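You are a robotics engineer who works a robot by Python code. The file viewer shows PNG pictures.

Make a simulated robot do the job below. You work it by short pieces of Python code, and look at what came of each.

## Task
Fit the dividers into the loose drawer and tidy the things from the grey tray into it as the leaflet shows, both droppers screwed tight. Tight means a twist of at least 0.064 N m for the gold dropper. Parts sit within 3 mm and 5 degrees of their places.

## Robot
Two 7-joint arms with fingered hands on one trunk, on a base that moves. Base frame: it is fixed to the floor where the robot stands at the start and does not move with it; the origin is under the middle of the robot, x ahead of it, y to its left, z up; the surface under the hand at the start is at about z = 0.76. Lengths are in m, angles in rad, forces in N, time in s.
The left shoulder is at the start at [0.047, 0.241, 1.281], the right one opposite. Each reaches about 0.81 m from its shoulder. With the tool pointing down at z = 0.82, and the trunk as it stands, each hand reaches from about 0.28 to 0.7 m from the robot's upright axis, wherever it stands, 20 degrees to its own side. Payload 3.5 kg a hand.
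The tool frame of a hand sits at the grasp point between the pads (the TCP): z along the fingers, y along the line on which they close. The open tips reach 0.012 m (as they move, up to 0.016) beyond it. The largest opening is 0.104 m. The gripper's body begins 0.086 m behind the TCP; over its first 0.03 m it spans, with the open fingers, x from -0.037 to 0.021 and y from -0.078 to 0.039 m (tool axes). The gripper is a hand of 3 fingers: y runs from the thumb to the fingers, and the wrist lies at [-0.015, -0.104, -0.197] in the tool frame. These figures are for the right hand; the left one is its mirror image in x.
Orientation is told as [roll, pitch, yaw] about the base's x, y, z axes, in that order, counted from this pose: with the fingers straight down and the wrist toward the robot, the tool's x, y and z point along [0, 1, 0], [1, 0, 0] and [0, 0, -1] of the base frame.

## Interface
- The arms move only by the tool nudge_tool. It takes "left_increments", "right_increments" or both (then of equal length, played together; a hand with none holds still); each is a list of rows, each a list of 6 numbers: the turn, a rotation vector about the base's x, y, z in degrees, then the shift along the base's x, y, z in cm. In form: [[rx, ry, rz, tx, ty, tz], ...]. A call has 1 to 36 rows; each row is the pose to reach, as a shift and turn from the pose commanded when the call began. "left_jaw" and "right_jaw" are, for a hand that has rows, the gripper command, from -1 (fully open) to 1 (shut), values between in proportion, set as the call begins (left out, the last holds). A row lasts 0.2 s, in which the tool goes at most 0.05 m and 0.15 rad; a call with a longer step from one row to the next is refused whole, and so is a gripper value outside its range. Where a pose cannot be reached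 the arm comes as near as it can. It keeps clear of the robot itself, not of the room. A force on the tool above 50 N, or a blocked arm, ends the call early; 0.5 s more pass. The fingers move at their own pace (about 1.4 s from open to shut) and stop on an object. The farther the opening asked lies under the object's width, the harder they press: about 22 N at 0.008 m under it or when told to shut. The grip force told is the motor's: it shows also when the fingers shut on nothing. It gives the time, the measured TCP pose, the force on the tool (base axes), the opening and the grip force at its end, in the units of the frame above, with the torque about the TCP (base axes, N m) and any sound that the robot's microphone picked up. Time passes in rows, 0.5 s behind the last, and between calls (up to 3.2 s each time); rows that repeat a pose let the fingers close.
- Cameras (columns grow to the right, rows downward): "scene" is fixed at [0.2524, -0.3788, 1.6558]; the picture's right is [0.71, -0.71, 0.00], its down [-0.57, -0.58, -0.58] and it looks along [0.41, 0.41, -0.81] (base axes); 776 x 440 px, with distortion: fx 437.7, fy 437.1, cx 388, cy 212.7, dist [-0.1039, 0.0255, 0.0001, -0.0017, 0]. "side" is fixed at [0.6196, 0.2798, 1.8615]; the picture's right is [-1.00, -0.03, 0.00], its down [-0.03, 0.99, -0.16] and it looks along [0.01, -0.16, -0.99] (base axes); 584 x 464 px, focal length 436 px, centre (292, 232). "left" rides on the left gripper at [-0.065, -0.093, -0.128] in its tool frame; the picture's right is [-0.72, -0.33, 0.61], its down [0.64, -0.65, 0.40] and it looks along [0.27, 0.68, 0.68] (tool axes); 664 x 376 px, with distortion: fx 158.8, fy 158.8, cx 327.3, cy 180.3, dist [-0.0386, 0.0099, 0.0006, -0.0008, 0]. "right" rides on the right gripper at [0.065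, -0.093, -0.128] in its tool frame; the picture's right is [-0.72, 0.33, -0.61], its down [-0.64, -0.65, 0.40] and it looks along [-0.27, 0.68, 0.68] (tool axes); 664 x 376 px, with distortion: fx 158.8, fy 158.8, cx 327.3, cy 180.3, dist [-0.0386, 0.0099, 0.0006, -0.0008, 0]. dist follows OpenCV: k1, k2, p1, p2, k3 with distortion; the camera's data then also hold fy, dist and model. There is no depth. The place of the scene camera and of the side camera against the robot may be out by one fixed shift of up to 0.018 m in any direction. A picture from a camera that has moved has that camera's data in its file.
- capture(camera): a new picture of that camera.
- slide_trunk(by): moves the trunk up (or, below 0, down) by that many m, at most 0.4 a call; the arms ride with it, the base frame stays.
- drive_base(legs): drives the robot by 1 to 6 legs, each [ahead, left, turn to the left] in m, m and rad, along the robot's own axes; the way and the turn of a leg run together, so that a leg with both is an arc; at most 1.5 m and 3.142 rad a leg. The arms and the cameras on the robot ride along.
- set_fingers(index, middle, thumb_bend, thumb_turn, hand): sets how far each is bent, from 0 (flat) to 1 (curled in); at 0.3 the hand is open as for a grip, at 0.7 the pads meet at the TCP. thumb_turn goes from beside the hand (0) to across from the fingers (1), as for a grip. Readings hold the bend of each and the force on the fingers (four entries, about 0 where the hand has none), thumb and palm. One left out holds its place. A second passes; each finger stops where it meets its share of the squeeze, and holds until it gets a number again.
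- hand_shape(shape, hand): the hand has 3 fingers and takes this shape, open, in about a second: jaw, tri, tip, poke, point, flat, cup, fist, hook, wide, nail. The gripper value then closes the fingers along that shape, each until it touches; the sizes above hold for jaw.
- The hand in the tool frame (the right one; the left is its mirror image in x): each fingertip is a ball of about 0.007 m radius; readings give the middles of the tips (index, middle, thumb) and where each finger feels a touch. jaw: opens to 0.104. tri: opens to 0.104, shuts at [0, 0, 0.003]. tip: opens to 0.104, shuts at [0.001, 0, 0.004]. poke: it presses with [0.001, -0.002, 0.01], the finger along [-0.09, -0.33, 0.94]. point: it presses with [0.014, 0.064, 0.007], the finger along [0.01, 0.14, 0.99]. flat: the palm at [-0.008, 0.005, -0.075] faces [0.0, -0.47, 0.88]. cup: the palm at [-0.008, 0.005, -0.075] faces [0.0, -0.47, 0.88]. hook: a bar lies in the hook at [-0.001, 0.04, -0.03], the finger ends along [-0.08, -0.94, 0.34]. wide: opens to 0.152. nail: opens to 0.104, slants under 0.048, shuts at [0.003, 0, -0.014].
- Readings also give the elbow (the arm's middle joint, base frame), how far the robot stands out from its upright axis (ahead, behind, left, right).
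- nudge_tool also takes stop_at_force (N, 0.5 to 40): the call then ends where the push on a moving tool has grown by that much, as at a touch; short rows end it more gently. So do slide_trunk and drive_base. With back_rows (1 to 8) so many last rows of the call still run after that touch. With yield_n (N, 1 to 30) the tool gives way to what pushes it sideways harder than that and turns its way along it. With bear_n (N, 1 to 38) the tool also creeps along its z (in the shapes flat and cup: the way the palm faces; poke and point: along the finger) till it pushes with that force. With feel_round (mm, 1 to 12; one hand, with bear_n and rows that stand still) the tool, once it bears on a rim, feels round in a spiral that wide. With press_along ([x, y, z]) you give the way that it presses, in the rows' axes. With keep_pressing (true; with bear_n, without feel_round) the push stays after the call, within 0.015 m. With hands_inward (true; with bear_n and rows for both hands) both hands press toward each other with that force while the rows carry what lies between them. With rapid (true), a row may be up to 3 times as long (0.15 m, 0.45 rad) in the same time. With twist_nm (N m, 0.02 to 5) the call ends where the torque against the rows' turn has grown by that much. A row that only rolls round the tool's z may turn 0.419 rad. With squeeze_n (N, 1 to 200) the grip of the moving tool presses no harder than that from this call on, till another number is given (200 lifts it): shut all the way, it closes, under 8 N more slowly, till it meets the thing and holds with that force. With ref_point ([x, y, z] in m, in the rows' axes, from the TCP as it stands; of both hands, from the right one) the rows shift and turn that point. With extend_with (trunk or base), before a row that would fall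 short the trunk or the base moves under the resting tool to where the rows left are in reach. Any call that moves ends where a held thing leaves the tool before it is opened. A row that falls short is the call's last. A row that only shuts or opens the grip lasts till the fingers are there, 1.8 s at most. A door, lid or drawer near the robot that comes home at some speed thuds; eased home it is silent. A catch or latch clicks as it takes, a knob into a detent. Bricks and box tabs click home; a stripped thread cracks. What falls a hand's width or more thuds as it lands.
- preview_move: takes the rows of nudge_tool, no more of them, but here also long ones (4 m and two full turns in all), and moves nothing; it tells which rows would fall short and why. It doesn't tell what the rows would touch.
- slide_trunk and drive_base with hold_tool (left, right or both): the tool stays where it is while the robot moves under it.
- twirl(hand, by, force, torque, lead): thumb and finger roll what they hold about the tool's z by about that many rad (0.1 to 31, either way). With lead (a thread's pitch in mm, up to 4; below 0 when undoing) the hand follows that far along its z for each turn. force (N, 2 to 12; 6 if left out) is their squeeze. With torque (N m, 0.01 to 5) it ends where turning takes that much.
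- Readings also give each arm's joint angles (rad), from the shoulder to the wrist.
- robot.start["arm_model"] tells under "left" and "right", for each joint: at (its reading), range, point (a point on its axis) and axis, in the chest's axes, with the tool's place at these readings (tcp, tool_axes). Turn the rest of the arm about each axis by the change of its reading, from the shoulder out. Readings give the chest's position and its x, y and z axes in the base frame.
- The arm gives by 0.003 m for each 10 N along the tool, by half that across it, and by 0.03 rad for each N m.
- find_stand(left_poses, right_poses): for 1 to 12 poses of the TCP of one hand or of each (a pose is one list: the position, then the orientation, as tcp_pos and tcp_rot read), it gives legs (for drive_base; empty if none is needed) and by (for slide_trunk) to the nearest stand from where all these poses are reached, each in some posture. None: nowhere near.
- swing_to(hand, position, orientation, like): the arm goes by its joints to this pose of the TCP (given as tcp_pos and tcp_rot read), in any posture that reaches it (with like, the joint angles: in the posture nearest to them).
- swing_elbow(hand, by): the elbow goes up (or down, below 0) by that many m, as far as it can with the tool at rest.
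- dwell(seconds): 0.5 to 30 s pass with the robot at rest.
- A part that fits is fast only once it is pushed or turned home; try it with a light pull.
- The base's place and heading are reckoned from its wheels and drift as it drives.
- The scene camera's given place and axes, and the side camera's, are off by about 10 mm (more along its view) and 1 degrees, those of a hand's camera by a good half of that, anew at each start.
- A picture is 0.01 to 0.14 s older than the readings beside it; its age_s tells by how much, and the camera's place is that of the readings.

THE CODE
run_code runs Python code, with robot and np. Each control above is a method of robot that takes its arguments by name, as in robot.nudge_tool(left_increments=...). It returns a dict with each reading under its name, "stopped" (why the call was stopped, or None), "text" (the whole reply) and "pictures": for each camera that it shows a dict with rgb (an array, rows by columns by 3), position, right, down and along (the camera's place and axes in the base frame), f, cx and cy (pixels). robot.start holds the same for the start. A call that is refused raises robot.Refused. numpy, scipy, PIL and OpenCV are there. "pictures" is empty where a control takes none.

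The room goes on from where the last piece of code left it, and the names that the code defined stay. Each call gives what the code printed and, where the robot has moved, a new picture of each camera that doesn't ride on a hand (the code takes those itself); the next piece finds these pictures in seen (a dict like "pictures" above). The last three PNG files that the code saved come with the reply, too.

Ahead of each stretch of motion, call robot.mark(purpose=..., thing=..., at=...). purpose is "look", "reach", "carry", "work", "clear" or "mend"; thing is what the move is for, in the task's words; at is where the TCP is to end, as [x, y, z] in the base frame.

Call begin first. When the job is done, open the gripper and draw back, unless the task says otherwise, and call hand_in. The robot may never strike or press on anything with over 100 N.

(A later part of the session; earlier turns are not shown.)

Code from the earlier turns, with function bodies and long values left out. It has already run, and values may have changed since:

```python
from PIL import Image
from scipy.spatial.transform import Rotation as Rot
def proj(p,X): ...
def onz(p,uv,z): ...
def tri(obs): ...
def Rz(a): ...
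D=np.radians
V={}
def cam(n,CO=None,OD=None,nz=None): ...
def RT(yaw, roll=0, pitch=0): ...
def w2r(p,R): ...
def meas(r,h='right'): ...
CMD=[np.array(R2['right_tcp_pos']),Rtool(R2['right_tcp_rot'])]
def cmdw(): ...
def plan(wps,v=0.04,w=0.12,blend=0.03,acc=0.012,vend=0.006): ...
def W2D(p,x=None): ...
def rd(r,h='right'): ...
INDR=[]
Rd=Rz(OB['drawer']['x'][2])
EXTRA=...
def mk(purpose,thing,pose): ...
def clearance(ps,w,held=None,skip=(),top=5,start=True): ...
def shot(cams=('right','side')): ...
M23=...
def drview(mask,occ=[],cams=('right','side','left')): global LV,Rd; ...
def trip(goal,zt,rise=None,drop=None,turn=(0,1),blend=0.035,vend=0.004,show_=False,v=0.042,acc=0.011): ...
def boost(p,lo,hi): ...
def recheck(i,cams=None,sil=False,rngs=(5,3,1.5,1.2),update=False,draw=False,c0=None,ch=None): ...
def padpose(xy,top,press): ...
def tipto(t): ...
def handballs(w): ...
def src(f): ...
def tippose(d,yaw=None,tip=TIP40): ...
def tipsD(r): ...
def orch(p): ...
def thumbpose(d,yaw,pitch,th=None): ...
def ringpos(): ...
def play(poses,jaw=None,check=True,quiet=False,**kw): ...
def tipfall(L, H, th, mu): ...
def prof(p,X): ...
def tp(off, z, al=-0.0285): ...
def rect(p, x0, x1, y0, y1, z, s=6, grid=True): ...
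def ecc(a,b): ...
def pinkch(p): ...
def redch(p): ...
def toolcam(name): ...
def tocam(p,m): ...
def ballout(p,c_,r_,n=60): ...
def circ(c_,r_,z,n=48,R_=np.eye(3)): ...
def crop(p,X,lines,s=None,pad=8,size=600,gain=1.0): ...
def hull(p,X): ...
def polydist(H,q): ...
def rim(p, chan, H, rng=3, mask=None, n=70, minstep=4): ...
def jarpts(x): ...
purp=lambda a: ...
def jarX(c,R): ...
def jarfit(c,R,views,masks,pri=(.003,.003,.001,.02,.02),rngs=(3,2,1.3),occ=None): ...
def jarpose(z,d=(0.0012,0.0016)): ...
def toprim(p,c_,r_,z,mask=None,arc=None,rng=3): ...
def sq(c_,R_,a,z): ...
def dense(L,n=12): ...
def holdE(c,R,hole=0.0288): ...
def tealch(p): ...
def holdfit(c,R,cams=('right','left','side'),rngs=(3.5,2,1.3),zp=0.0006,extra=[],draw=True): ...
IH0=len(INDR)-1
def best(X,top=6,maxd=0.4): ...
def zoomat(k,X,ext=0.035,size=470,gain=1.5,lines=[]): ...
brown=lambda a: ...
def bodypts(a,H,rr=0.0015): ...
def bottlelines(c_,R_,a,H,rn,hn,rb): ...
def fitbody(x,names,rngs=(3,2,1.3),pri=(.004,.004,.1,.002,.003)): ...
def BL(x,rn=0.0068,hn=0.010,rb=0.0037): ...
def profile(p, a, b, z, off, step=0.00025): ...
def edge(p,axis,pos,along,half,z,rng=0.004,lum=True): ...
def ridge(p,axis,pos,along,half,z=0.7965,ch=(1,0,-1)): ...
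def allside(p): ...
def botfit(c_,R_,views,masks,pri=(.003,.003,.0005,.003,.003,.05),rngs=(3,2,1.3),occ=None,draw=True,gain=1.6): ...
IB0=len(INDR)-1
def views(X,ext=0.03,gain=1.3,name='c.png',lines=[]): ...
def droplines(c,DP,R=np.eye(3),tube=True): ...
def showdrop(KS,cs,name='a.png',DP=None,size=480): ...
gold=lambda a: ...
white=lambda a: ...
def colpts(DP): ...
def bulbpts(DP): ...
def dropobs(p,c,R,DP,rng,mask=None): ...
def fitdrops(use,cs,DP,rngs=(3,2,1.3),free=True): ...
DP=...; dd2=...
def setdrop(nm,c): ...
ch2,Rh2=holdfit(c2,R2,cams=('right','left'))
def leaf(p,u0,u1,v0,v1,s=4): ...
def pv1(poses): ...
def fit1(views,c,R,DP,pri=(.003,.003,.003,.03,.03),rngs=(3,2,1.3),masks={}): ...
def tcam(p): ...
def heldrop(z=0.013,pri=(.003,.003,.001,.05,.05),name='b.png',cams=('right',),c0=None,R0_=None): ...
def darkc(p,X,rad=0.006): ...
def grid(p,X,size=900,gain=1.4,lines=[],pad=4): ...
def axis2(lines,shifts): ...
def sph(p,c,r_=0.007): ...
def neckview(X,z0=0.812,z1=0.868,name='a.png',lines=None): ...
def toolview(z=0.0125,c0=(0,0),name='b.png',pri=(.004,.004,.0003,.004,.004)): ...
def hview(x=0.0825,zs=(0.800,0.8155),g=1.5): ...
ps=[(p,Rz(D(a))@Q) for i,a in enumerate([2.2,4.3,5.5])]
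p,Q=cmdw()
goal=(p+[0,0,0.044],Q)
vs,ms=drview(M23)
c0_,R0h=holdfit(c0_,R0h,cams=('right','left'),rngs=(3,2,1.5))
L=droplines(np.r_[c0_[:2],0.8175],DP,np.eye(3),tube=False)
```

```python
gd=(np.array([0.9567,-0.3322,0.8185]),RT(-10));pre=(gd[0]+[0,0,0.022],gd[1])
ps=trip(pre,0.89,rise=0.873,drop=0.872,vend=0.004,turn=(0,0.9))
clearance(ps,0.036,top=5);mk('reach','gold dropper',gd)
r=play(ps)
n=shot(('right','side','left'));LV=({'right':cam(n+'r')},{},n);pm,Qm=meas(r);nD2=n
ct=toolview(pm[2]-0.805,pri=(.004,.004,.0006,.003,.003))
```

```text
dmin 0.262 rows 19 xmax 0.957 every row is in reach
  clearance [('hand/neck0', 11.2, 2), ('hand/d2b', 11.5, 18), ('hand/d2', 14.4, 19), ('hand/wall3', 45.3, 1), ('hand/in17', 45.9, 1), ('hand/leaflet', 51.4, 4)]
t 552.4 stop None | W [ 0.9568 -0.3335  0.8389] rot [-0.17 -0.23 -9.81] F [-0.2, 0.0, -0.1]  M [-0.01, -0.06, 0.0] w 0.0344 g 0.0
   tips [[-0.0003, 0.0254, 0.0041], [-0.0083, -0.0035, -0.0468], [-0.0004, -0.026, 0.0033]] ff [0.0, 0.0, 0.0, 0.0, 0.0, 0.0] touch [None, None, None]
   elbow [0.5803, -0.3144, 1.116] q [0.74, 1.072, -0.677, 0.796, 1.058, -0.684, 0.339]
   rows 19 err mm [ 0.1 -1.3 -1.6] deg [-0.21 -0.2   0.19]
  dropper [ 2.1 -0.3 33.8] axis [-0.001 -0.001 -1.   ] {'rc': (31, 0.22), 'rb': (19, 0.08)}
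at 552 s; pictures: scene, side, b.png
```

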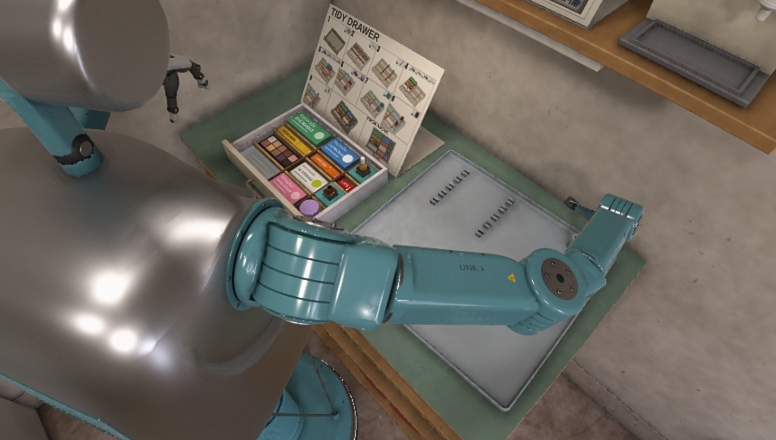

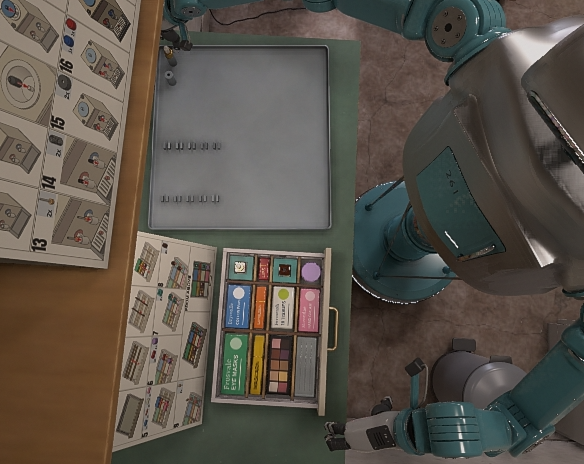

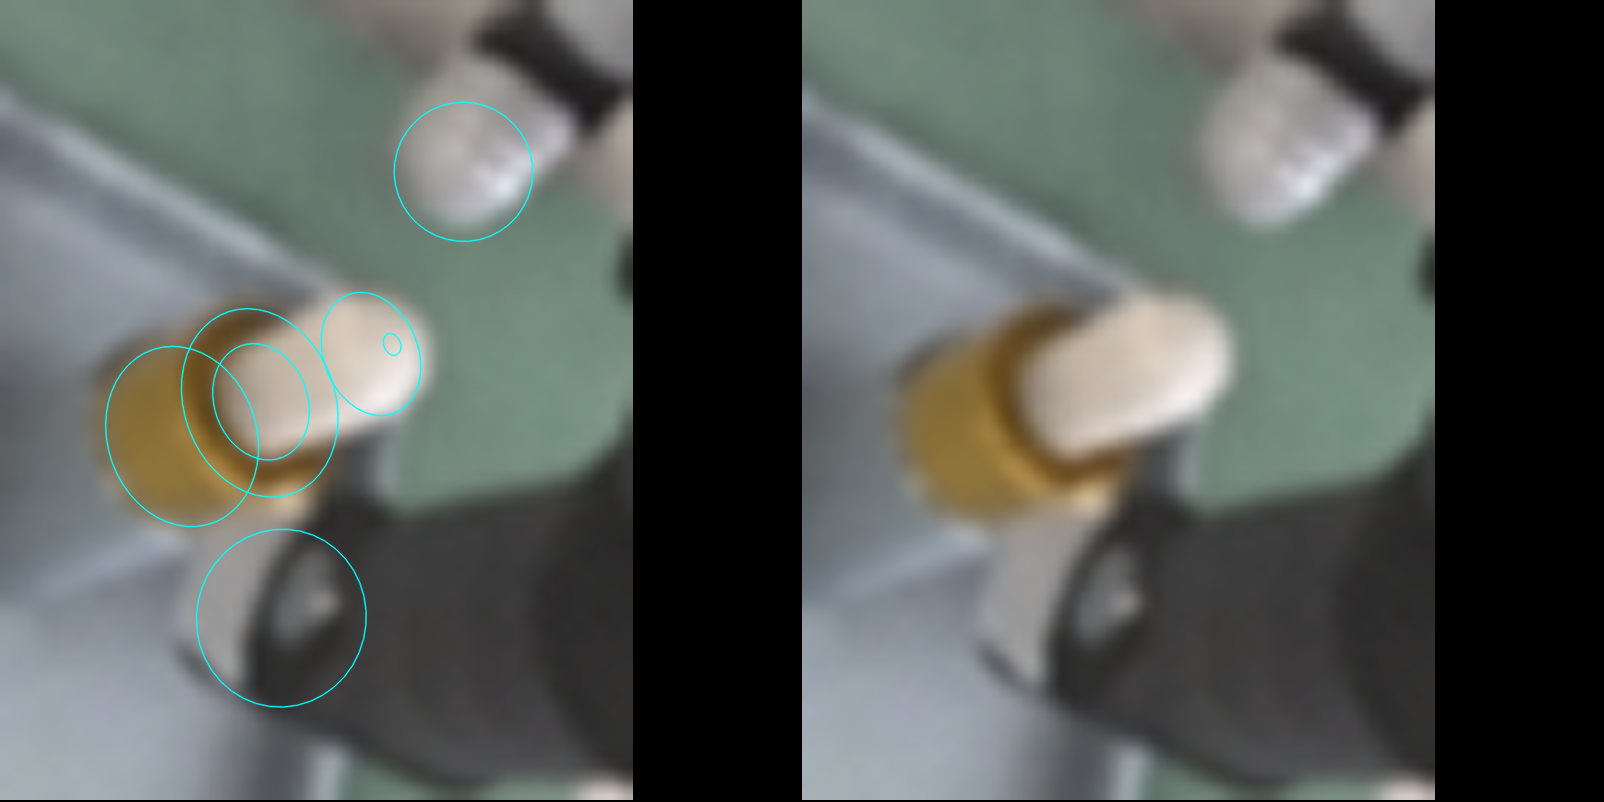

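```python
p,Q=cmdw();gd=(p+Q@[0.0019,0,0.0212],Q)
r=play(plan([gd],v=0.010,acc=0.005,vend=0.003))
n=shot(('right',));LV=({'right':cam(n+'r')},{},n);pm,Qm=meas(r)
ct=toolview(pm[2]-0.805,pri=(.004,.004,.0006,.003,.003))
X2=np.r_[ch2[:2]+[0.001,0],0.8279];V[nD2+'l']['nz']=np.array([0.0002,0.0008,-0.0005,-0.0003,0.0002,-0.0006])
L=[circ(X2[:2],0.004,X2[2]),circ(X2[:2],0.0067,X2[2])]
Image.fromarray(np.hstack([crop(cam(k),np.vstack([circ(X2[:2],0.03,0.80),circ(X2[:2],0.02,0.83)]),L,size=700,pad=2,gain=1.5) for k in(nD2+'side',nD2+'l')])).save('a.png')
print([onz(cam(k),darkc(cam(k),X2),0.8279) for k in(nD2+'side',nD2+'l')])
```

```text
t 553.4 stop None | W [ 0.9571 -0.3313  0.8187] rot [-0.17 -0.23 -9.92] F [1.5, 0.0, -0.4]  M [-0.01, 0.02, 0.0] w 0.0344 g 0.1
   tips [[-0.0003, 0.0254, 0.0041], [-0.0083, -0.0035, -0.0468], [-0.0004, -0.026, 0.0033]] ff [0.1, 0.1, 0.0, 0.1, 0.1, 0.1] touch [None, None, None]
   elbow [0.5851, -0.3002, 1.1065] q [0.754, 1.012, -0.677, 0.702, 1.065, -0.639, 0.283]
   rows 4 err mm [ 0.1 -1.  -0.6] deg [-0.21 -0.2   0.08]
  dropper [-0.1 -0.3 13.7] axis [-0.001 -0.001 -1.   ] {'rc': (31, 0.21), 'rb': (17, 0.19)}
[array([[0.6466, 0.2156, 0.8279]]), array([[0.6407, 0.2174, 0.8279]])]
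at 553 s; pictures: scene, side, b.png, a.png
```

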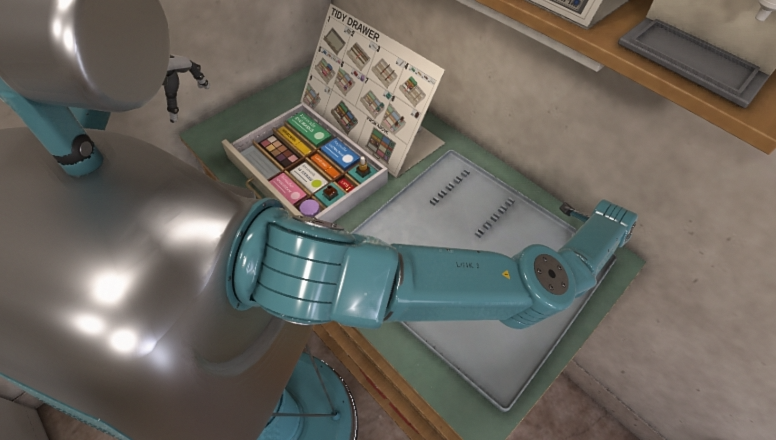

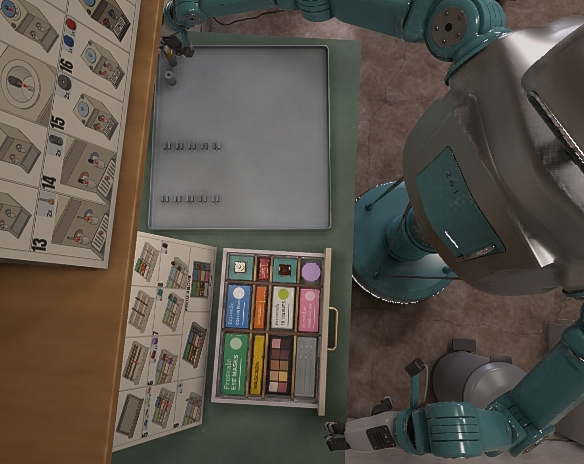

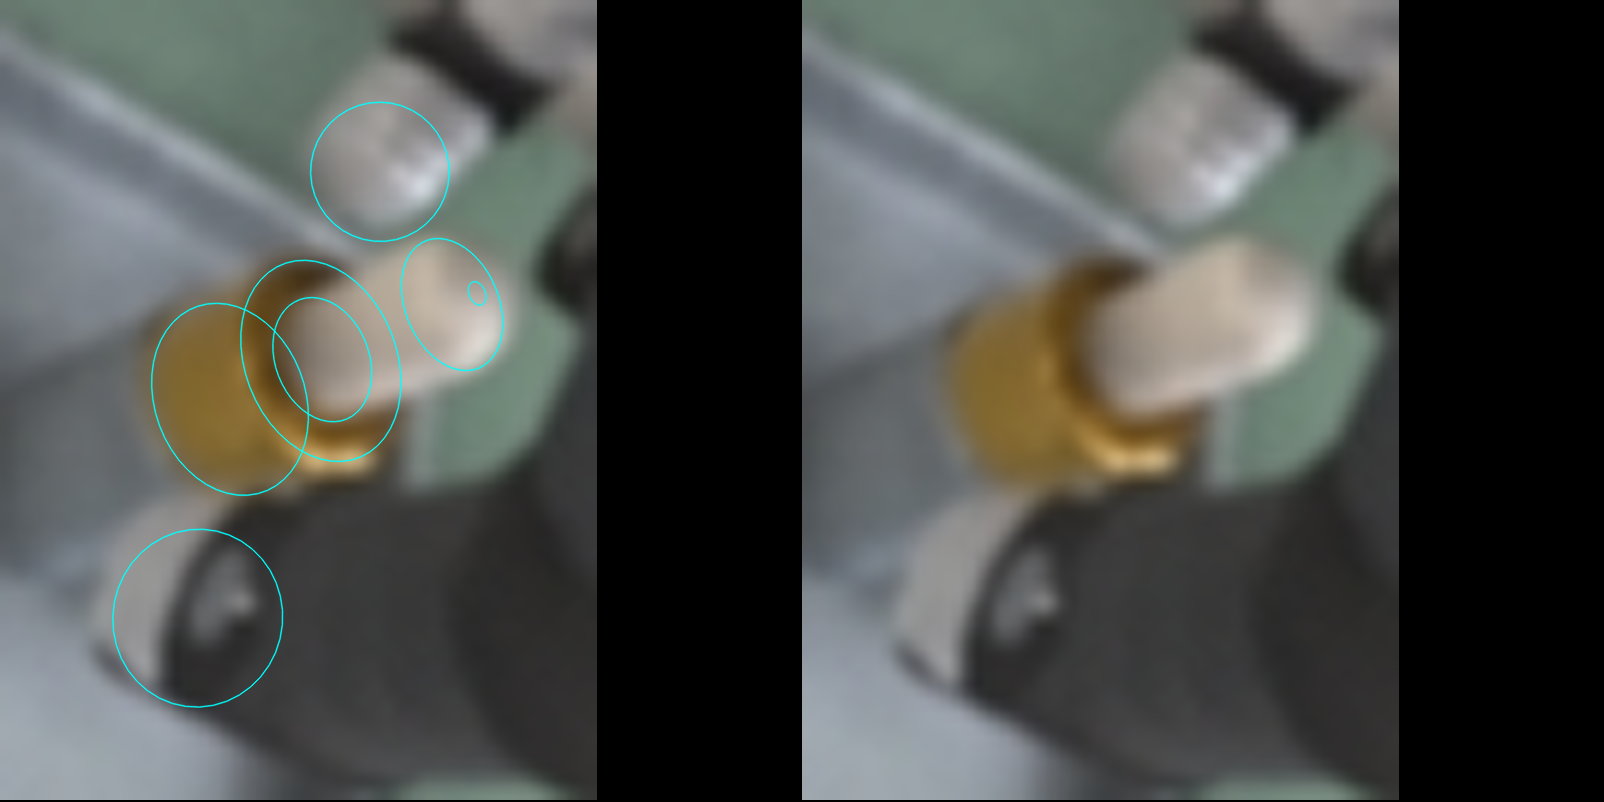

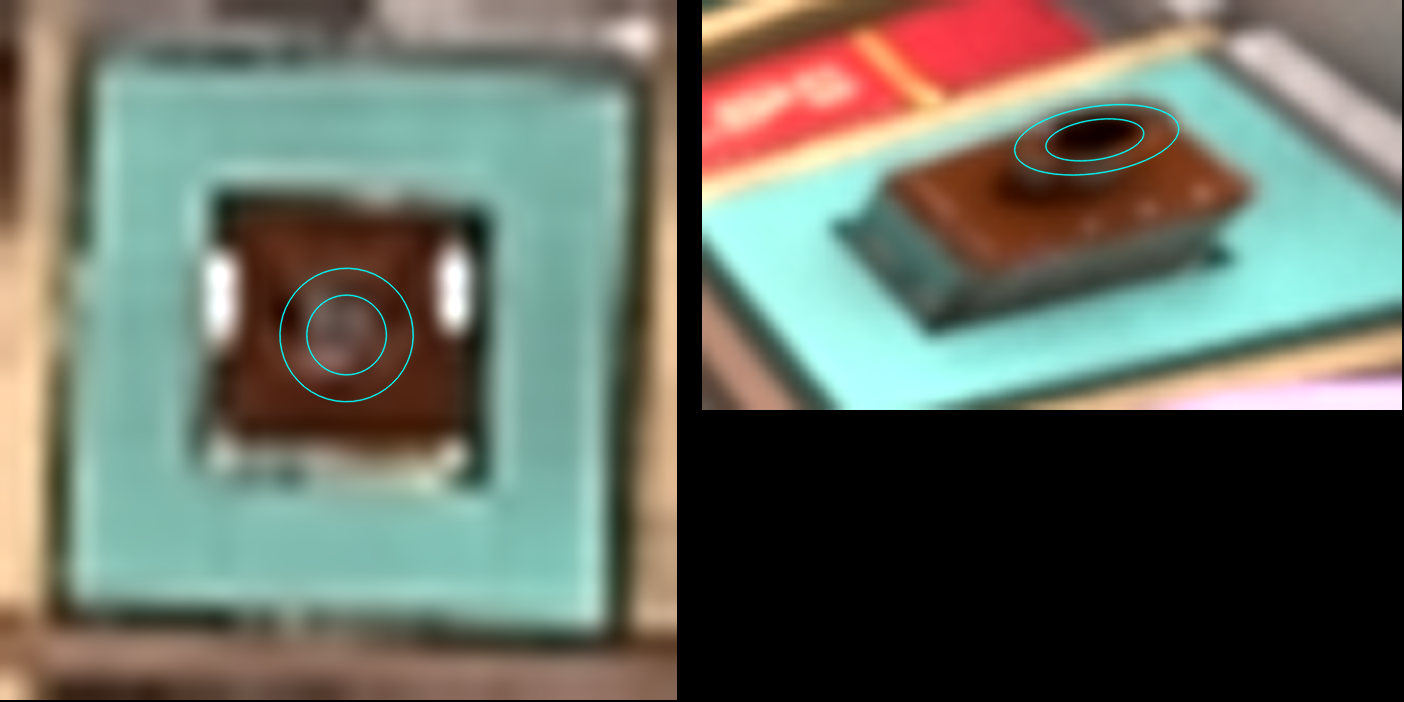

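```python
p,Q=cmdw();gd=(p+[0,0,-0.0007],Q)
r=play([gd]*6,jaw=0.0,squeeze_n=7)
n,ct,Rt=heldrop()
EXTRA['d2']=(np.r_[dd2[:2],0.786],np.eye(3),np.array([0.021,0.021,0.038]));EXTRA.pop('d2b')
goal=(np.array([0.639,0.2162,0.8825]),RT(75))
ps=trip(goal,0.905,rise=0.897,drop=0.897,turn=(0.05,0.9),vend=0.003,v=0.04,acc=0.006,blend=0.032,show_=True)
clearance(ps[3:],0.018,held=((np.array([0,0,0.031]),np.eye(3)),np.array([0.006,0.006,0.038])),top=5,start=False)
```

```text
t 555.6 stop None | W [ 0.9561 -0.3306  0.8171] rot [-0.17 -0.23 -9.92] F [0.2, -0.1, -0.2] [-0.11, 0.12, -0.07] M [-0.01, 0.0, -0.05] w 0.0113 g 3.6
   tips [[0.0013, 0.0121, 0.0035], [-0.0083, -0.0052, -0.0546], [0.0003, -0.0158, 0.0029]] ff [4.0, 0.0, 0.0, 0.1, 3.7, 0.1] touch [[-0.0004, 0.0096, 0.0035], None, [-0.0006, -0.0103, 0.0026]]
   elbow [0.5858, -0.2972, 1.107] q [0.754, 1.011, -0.677, 0.698, 1.065, -0.637, 0.281]
   rows 6 err mm [-0.9 -0.3 -1.5] deg [-0.21 -0.2   0.08]
  dropper [ 0.1 -0.8 12.5] axis [-0.052 -0.015 -0.999] {'rc': (16, 0.17), 'rb': (12, 0.12)}
  dmin 0.262 rows 24 xmax 0.957 every row is in reach
[[ 957. -330.  825.  -10.]
 [ 957. -330.  837.  -10.]
 [ 957. -330.  855.  -10.]
 [ 957. -330.  879.  -10.]
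 [ 948. -315.  898.   -9.]
 [ 930. -284.  900.   -6.]
 [ 910. -249.  903.   -0.]
 [ 890. -215.  904.    6.]
 [ 870. -180.  905.   13.]
 [ 849. -145.  905.   19.]
 [ 829. -111.  905.   25.]
 [ 809.  -76.  905.   31.]
 [ 789.  -42.  905.   38.]
 [ 769.   -7.  905.   44.]
 [ 749.   27.  905.   50.]
 [ 729.   62.  905.   57.]
 [ 709.   96.  905.   63.]
 [ 689.  130.  903.   69.]
 [ 673.  158.  901.   73.]
 [ 659.  182.  900.   75.]
 [ 649.  200.  898.   75.]
 [ 642.  212.  893.   75.]
 [ 639.  215.  885.   75.]
 [ 639.  216.  883.   75.]]
  clearance [('held/neck2', 4.5, 20), ('held/in18', 16.4, 20), ('held/d2', 28.4, 1), ('held/in15', 32.3, 20), ('held/wall3', 33.6, 17), ('hand/leaflet', 130.6, 13)]
at 556 s; pictures: scene, side, b.png
```

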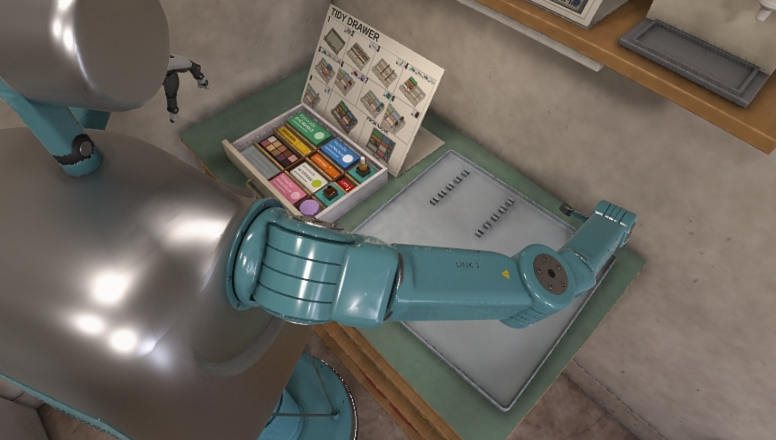

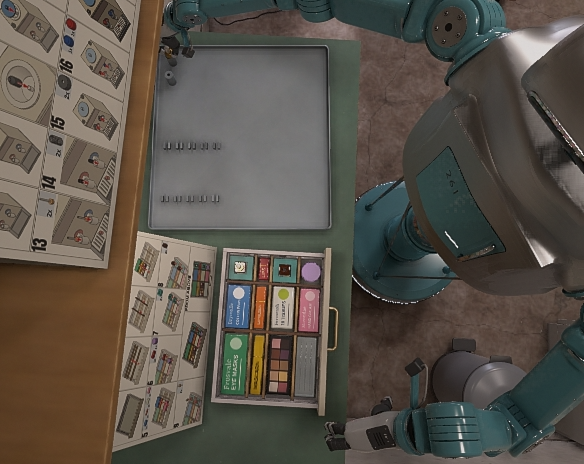

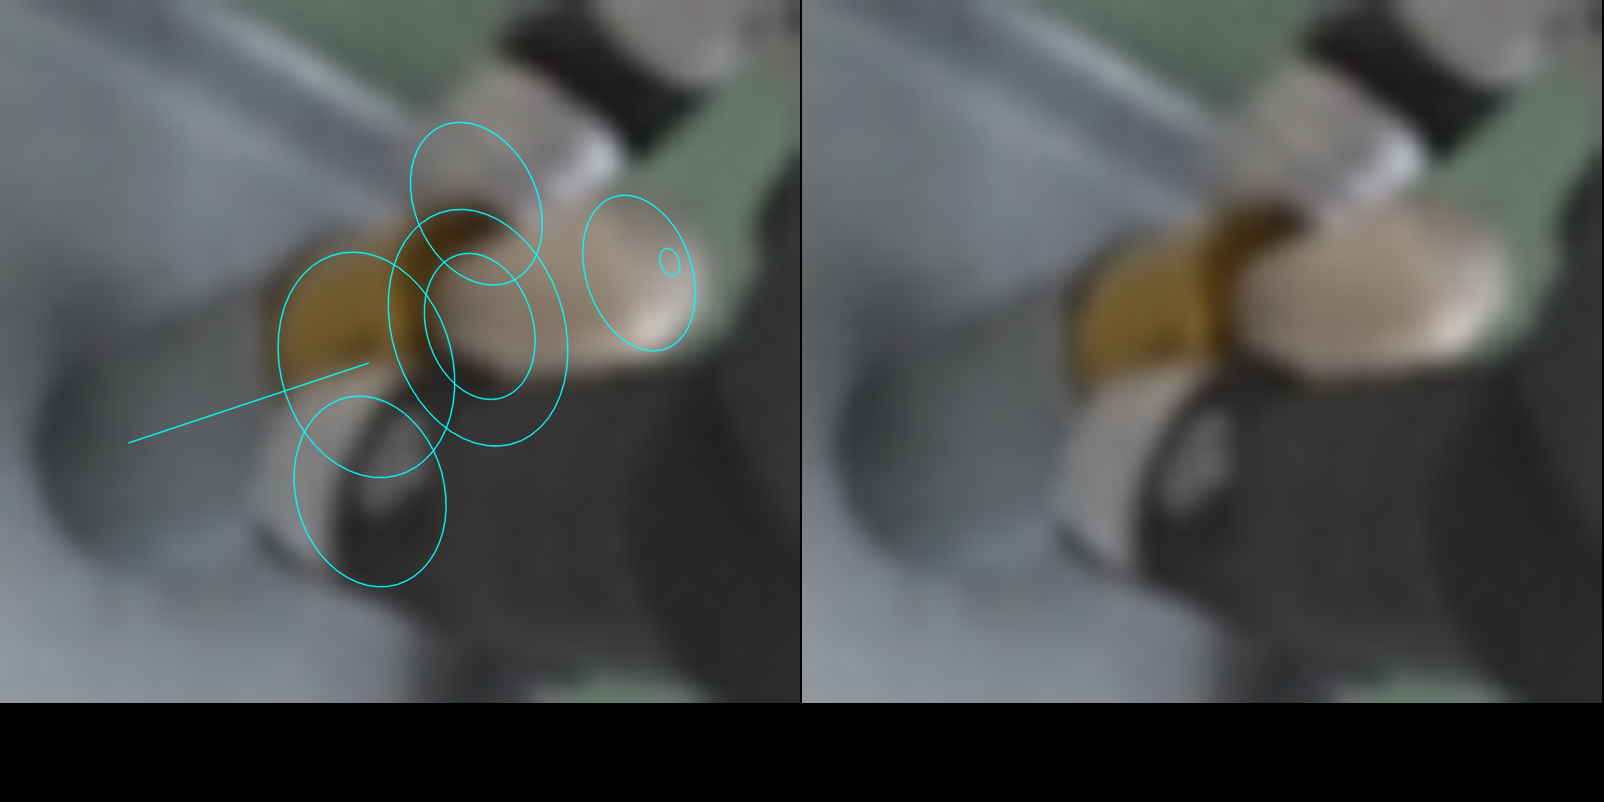

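```python
p,Q=cmdw()
ps2=[(np.r_[p[:2],z],Q) for z in(0.8215,0.828,0.837,0.849,0.864,0.882)]+ps[4:]
mk('carry','gold dropper',(np.array([0.639,0.2162,0.836]),RT(75)))
r=play(ps2)
vs,ms=drview(M23);pm,Qm=meas(r)
X2=np.array([0.640,0.2178,0.8279])
G=[grid(vs[k],np.vstack([circ(X2[:2],0.012,0.825),circ(X2[:2],0.012,0.903)]),lines=[],size=950) for k in('right','left')];print([(g_[1],g_[2]) for g_ in G])
Image.fromarray(np.hstack([g_[0] for g_ in G])).save('a.png')
ob=[(vs[k],darkc(vs[k],X2)) for k in('right','left')];print(ob[0][1],ob[1][1],tri(ob))
```

```text
t 561.2 stop None | W [0.6395 0.216  0.8822] rot [-0.11  0.17 74.71] F [0.0, 0.3, -0.4]  M [-0.02, 0.0, 0.01] w 0.011 g 2.4
   tips [[0.0004, 0.0135, 0.0052], [-0.0083, -0.0052, -0.0546], [0.0003, -0.0158, 0.0029]] ff [3.7, 0.1, 0.0, 0.1, 3.4, 0.0] touch [[0.0, 0.0089, 0.0038], None, [-0.001, -0.0099, 0.0031]]
   elbow [0.6023, -0.1668, 1.0475] q [0.874, 0.538, -1.082, 1.866, 0.754, -1.133, 0.286]
   rows 26 err mm [ 0.5 -0.2 -0.3] deg [-0.2  -0.07 -0.29]
  drawer moved mm [0.01 0.03] deg 0.04 cam noise [ 0.6  0.   0.7 -0.3  0.8  0.   0.2  0.9 -0.3 -0.2 -0.  -0.7]
[(array([291, 189]), np.float64(14.615384615384615)), (array([554,  43]), np.float64(9.223300970873787))]
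[303.5631 221.8625] [575.1681 112.2047] (array([0.6401, 0.2173, 0.8273]), [array([0.7, 0.1]), array([0.4, 0.6])])
at 561 s; pictures: scene, side, a.png
```

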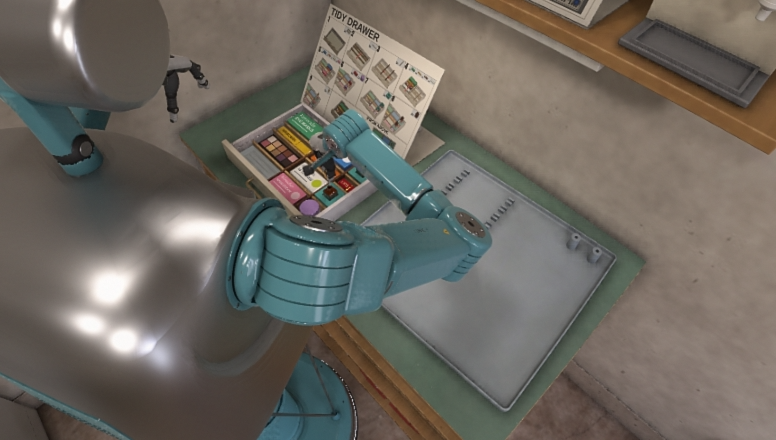

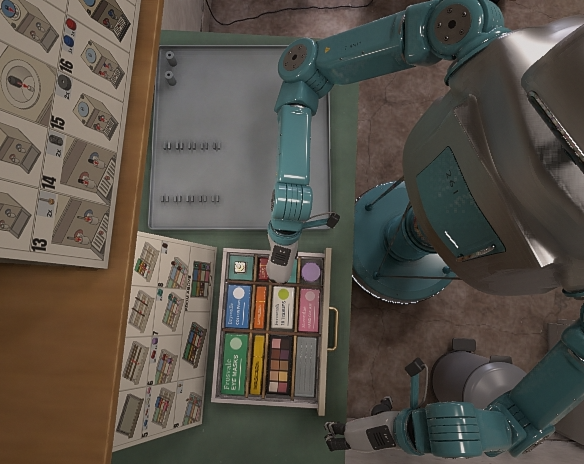

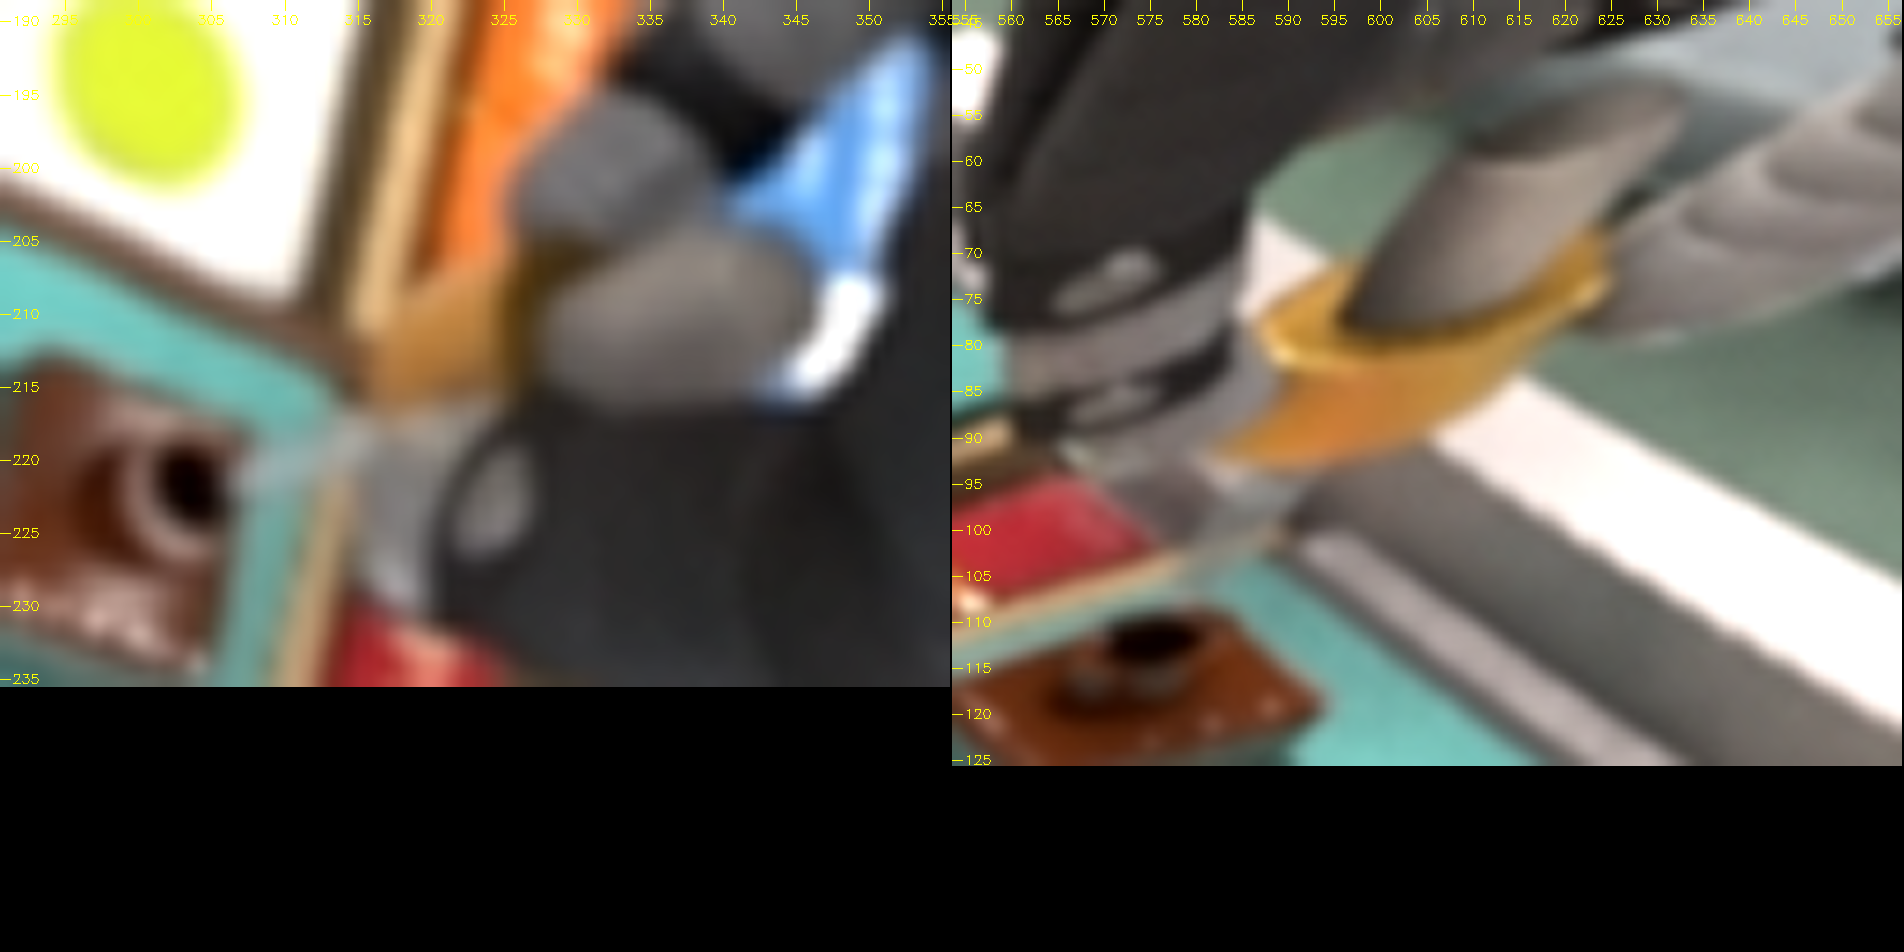

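```python
uvb=[np.array([303.6,221.9]),np.array([575.2,112.2])];Xb2,e=tri([(vs['right'],uvb[0]),(vs['left'],uvb[1])])
f=axis2([(vs['right'],[(315,218.3),(311,219.6),(307.5,221),(338,210.0)]),(vs['left'],[(587.5,95.5),(583.5,101),(579.5,106.5),(613.5,66)])],e)
for z in(0.828,0.835,0.868,0.877,0.90): print(z,((f(z)-Xb2)*1000).round(1),(Qm.T@(f(z)-pm)*1000).round(1),[(proj(vs[k],f(z))[0]-s).round(1) for k,s in zip(('right','left'),e)])
ax=f(0.9)-f(0.83);ax/=np.linalg.norm(ax);Rw=Rot.from_rotvec(np.cross([0,0,1],ax)).as_matrix()
ims=[]
for k,s in zip(('right','left'),e):
    q=dict(vs[k]);q['cx']=q['cx']-s[0];q['cy']=q['cy']-s[1]
    L=droplines(f(0.8697),DP,Rw,tube=False)+[np.array([f(0.8697),f(0.833)])+d for d in(np.zeros(3),)]+[circ(Xb2[:2],0.004,Xb2[2])]
    ims.append(crop(q,np.vstack(L),L,size=950,pad=6,gain=1.5))
Image.fromarray(np.hstack(ims)).save('a.png')
```

```text
0.828 [ 0.8 -0.2  0.7] [-1.   1.7 54.2] [array([304.3, 222.1]), array([575.2, 111.4])]
0.835 [ 1.  -0.3  7.7] [-1.2  1.5 47.2] [array([307.2, 221.1]), array([578.2, 107.7])]
0.868 [ 1.6 -1.2 40.7] [-2.1  0.7 14.2] [array([322.7, 215.5]), array([595.4,  86.7])]
0.877 [ 1.7 -1.5 49.7] [-2.3  0.5  5.2] [array([327.6, 213.8]), array([601.2,  79.8])]
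0.9 [ 2.2 -2.1 72.7] [ -2.9  -0.  -17.8] [array([341.9, 208.6]), array([619.4,  59.3])]
at 561 s; pictures: a.png
```

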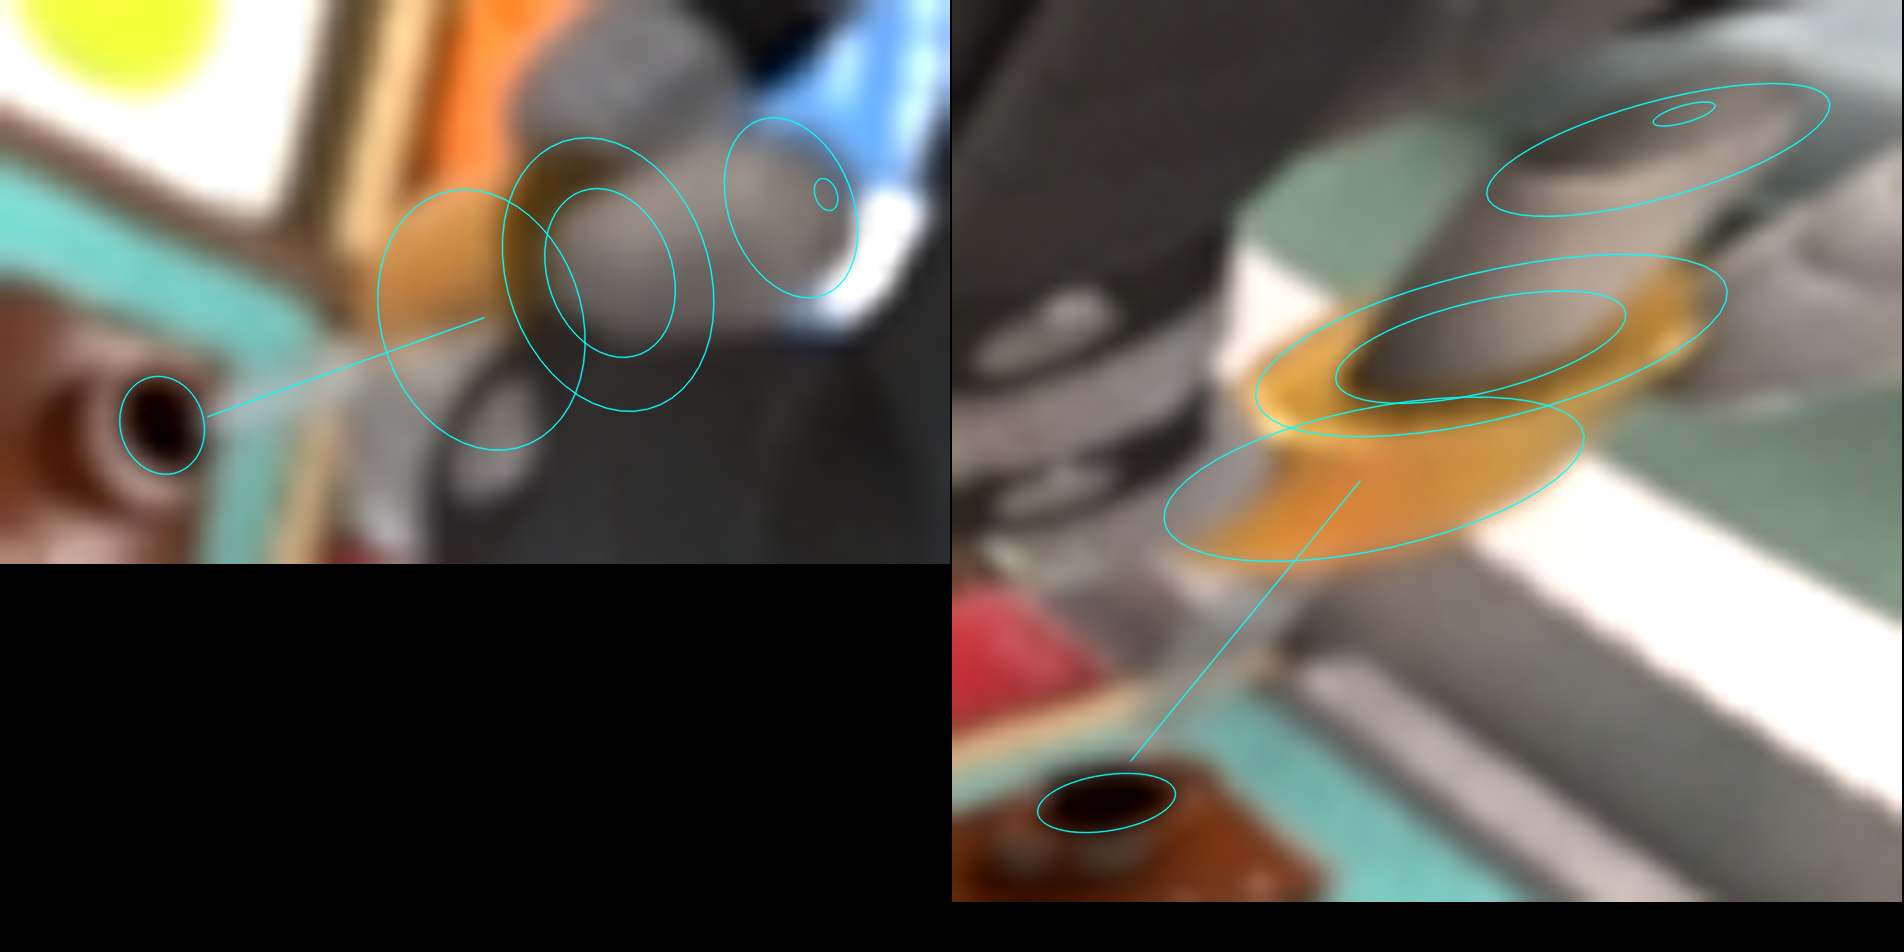

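```python
p,Q=cmdw();p1=p+[-0.0011,0.0004,0]
ps=[(p+[-0.0008,0.0003,-0.001],Q)]+[(p1+[0,0,-d],Q) for d in(0.003,0.006,0.010,0.015,0.020,0.025,0.030,0.035,0.039,0.042,0.044,0.0455,0.047,0.0485,0.050)]
r=play(ps,stop_at_force=2.5)
vs,ms=drview(M23);pm,Qm=meas(r)
neckview(Xb2,lines=[circ(Xb2[:2],0.0092,z) for z in(0.823,0.837)])
```

```text
t 565.0 stop stopped in row 16 (right hand): the force on the tool changed by as much as was asked; the commanded pose now lies on the row's line, as far along as the tool got | W [0.6368 0.2167 0.8355] rot [-0.11  0.06 74.71] F [0.7, 0.3, 0.2]  M [0.0, 0.01, 0.03] w 0.0117 g 4.9
   tips [[0.0009, 0.0126, 0.0051], [-0.0086, -0.0031, -0.0545], [0.001, -0.0145, 0.0032]] ff [5.1, 0.0, 0.0, 0.0, 4.5, 0.0] touch [[-0.001, 0.0086, 0.0047], None, [-0.0007, -0.01, 0.0026]]
   elbow [0.5896, -0.1656, 1.0284] q [0.803, 0.517, -1.114, 1.773, 0.691, -1.023, 0.251]
   >> stopped in row 16 (right hand): the force on the tool changed by as much as was asked; the commanded pose now lies on the row's line, as far along as the tool got
   rows 16 err mm [-1.1  0.1  3. ] deg [-0.09 -0.1  -0.29]
  drawer moved mm [-0.03  0.03] deg -0.02 cam noise [-0.1 -0.4  0.6  0.6  0.3 -0.3  0.3  0.8 -0.7 -0.2  0.  -0.7]
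at 565 s; pictures: scene, side, a.png
```

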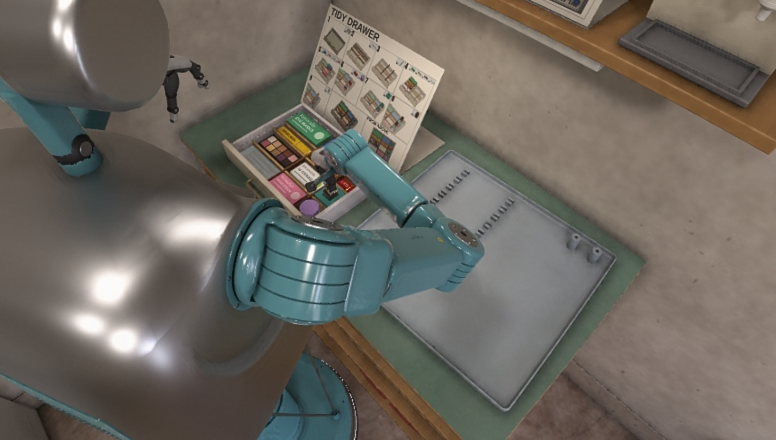

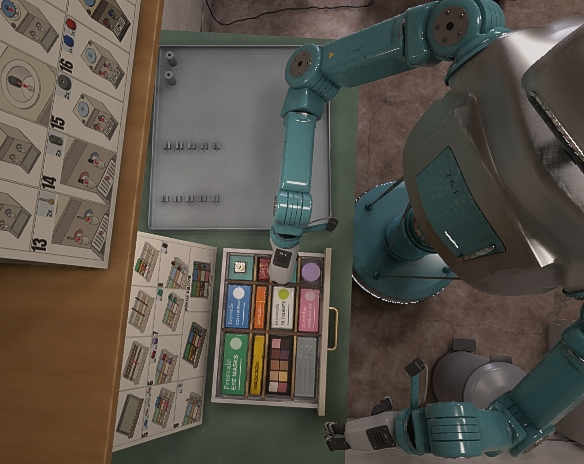

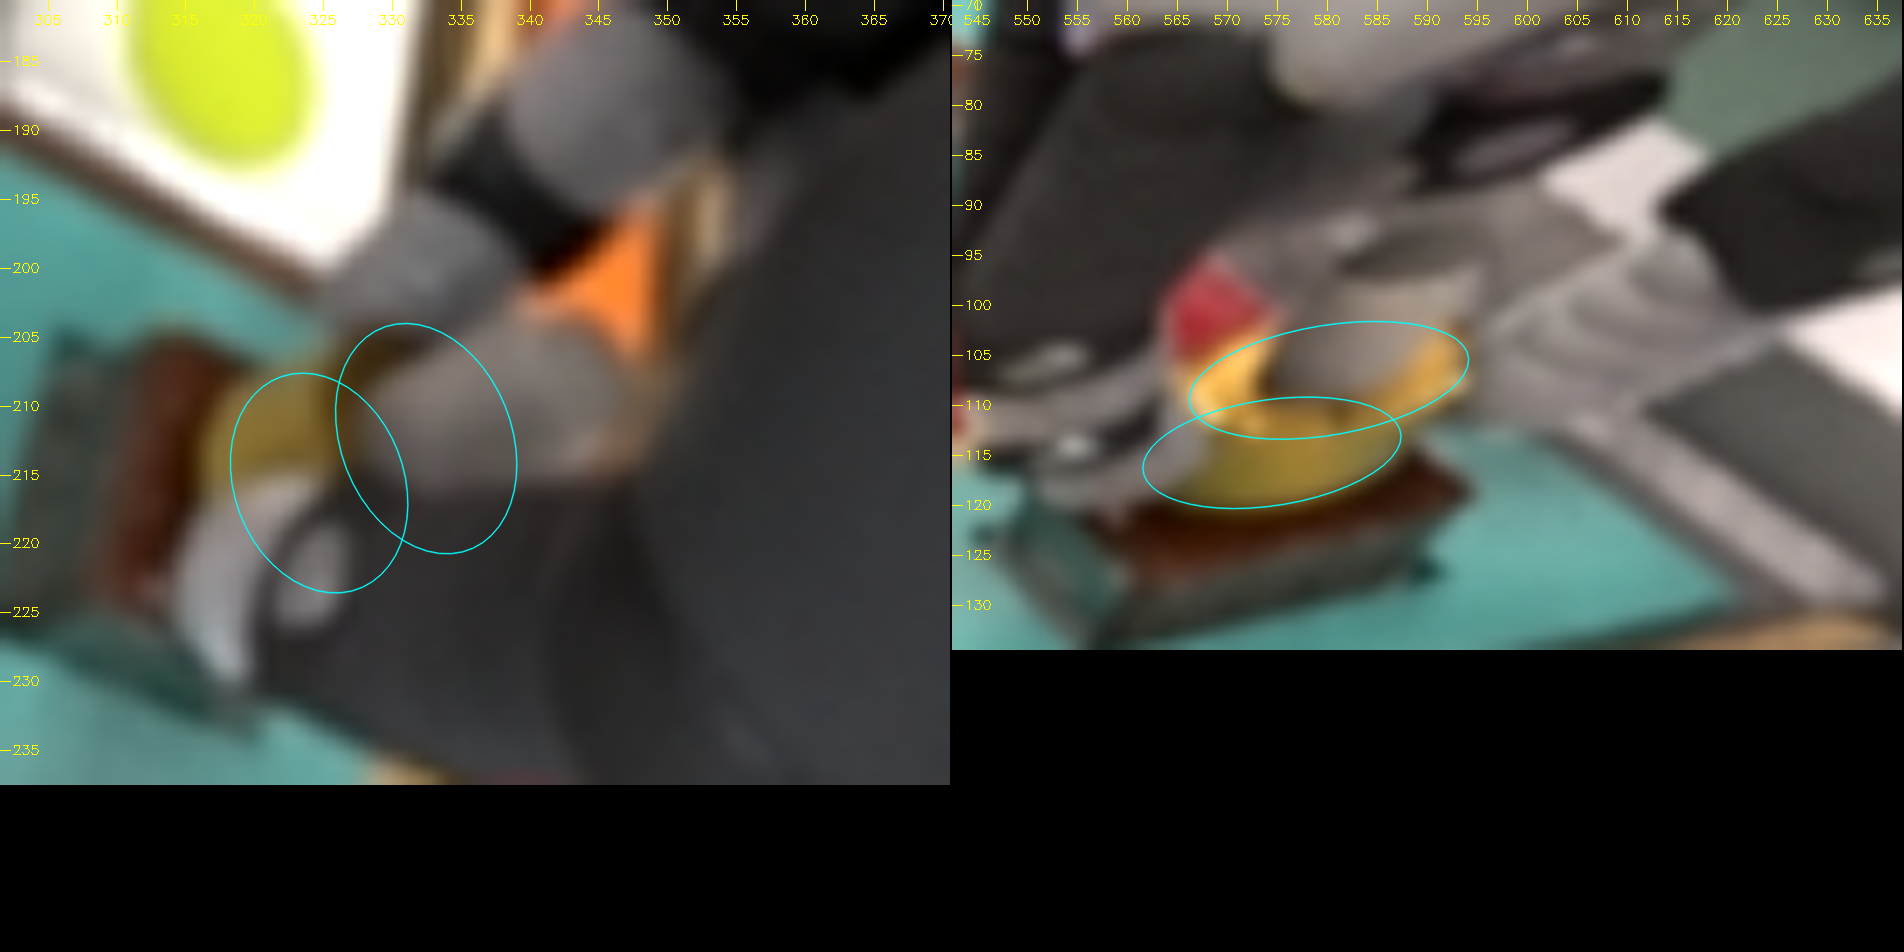

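```python
p,Q=cmdw();mk('work','gold dropper',(p-[0,0,0.005],Q));pm0,_=meas(r)
r=robot.twirl(hand='right',by=11,force=7,lead=2.5);last=r;rd(r)
pm,Qm=meas(r);CMD[:]=w2r(p+[0,0,pm[2]-pm0[2]],Q)
vs,ms=drview(M23);neckview(Xb2,lines=[circ(Xb2[:2],0.0092,z) for z in(0.8175,0.8315)])
hview(x=-0.0228)
```

```text
t 599.1 stop it turns too hard, or the strokes slip, at about 0.09 N m | W [0.6359 0.2159 0.8305] rot [-0.11  0.06 74.71] F [-0.5, -0.8, -1.0]  M [0.0, 0.03, -0.02] w 0.0135 g 0.0
   tips [[0.0072, 0.0161, 0.0052], [-0.0085, -0.0027, -0.0483], [-0.0054, -0.0175, 0.0034]] ff [0.0, 0.0, 0.0, 0.0, 0.0, 0.0] touch [None, None, None]
   elbow [0.5897, -0.1674, 1.0248] q [0.798, 0.515, -1.115, 1.766, 0.686, -1.014, 0.248]
   >> fingers rolled: 10.926
   >> strokes: 17
   >> stopped: it turns too hard, or the strokes slip, at about 0.09 N m
  drawer moved mm [0.01 0.04] deg 0.02 cam noise [ 0.1 -0.2  0.2  0.3  0.2 -0.  -0.   1.  -0.6 -0.4 -0.2 -0.4]
at 599 s; pictures: scene, side, a.png, b.png
```

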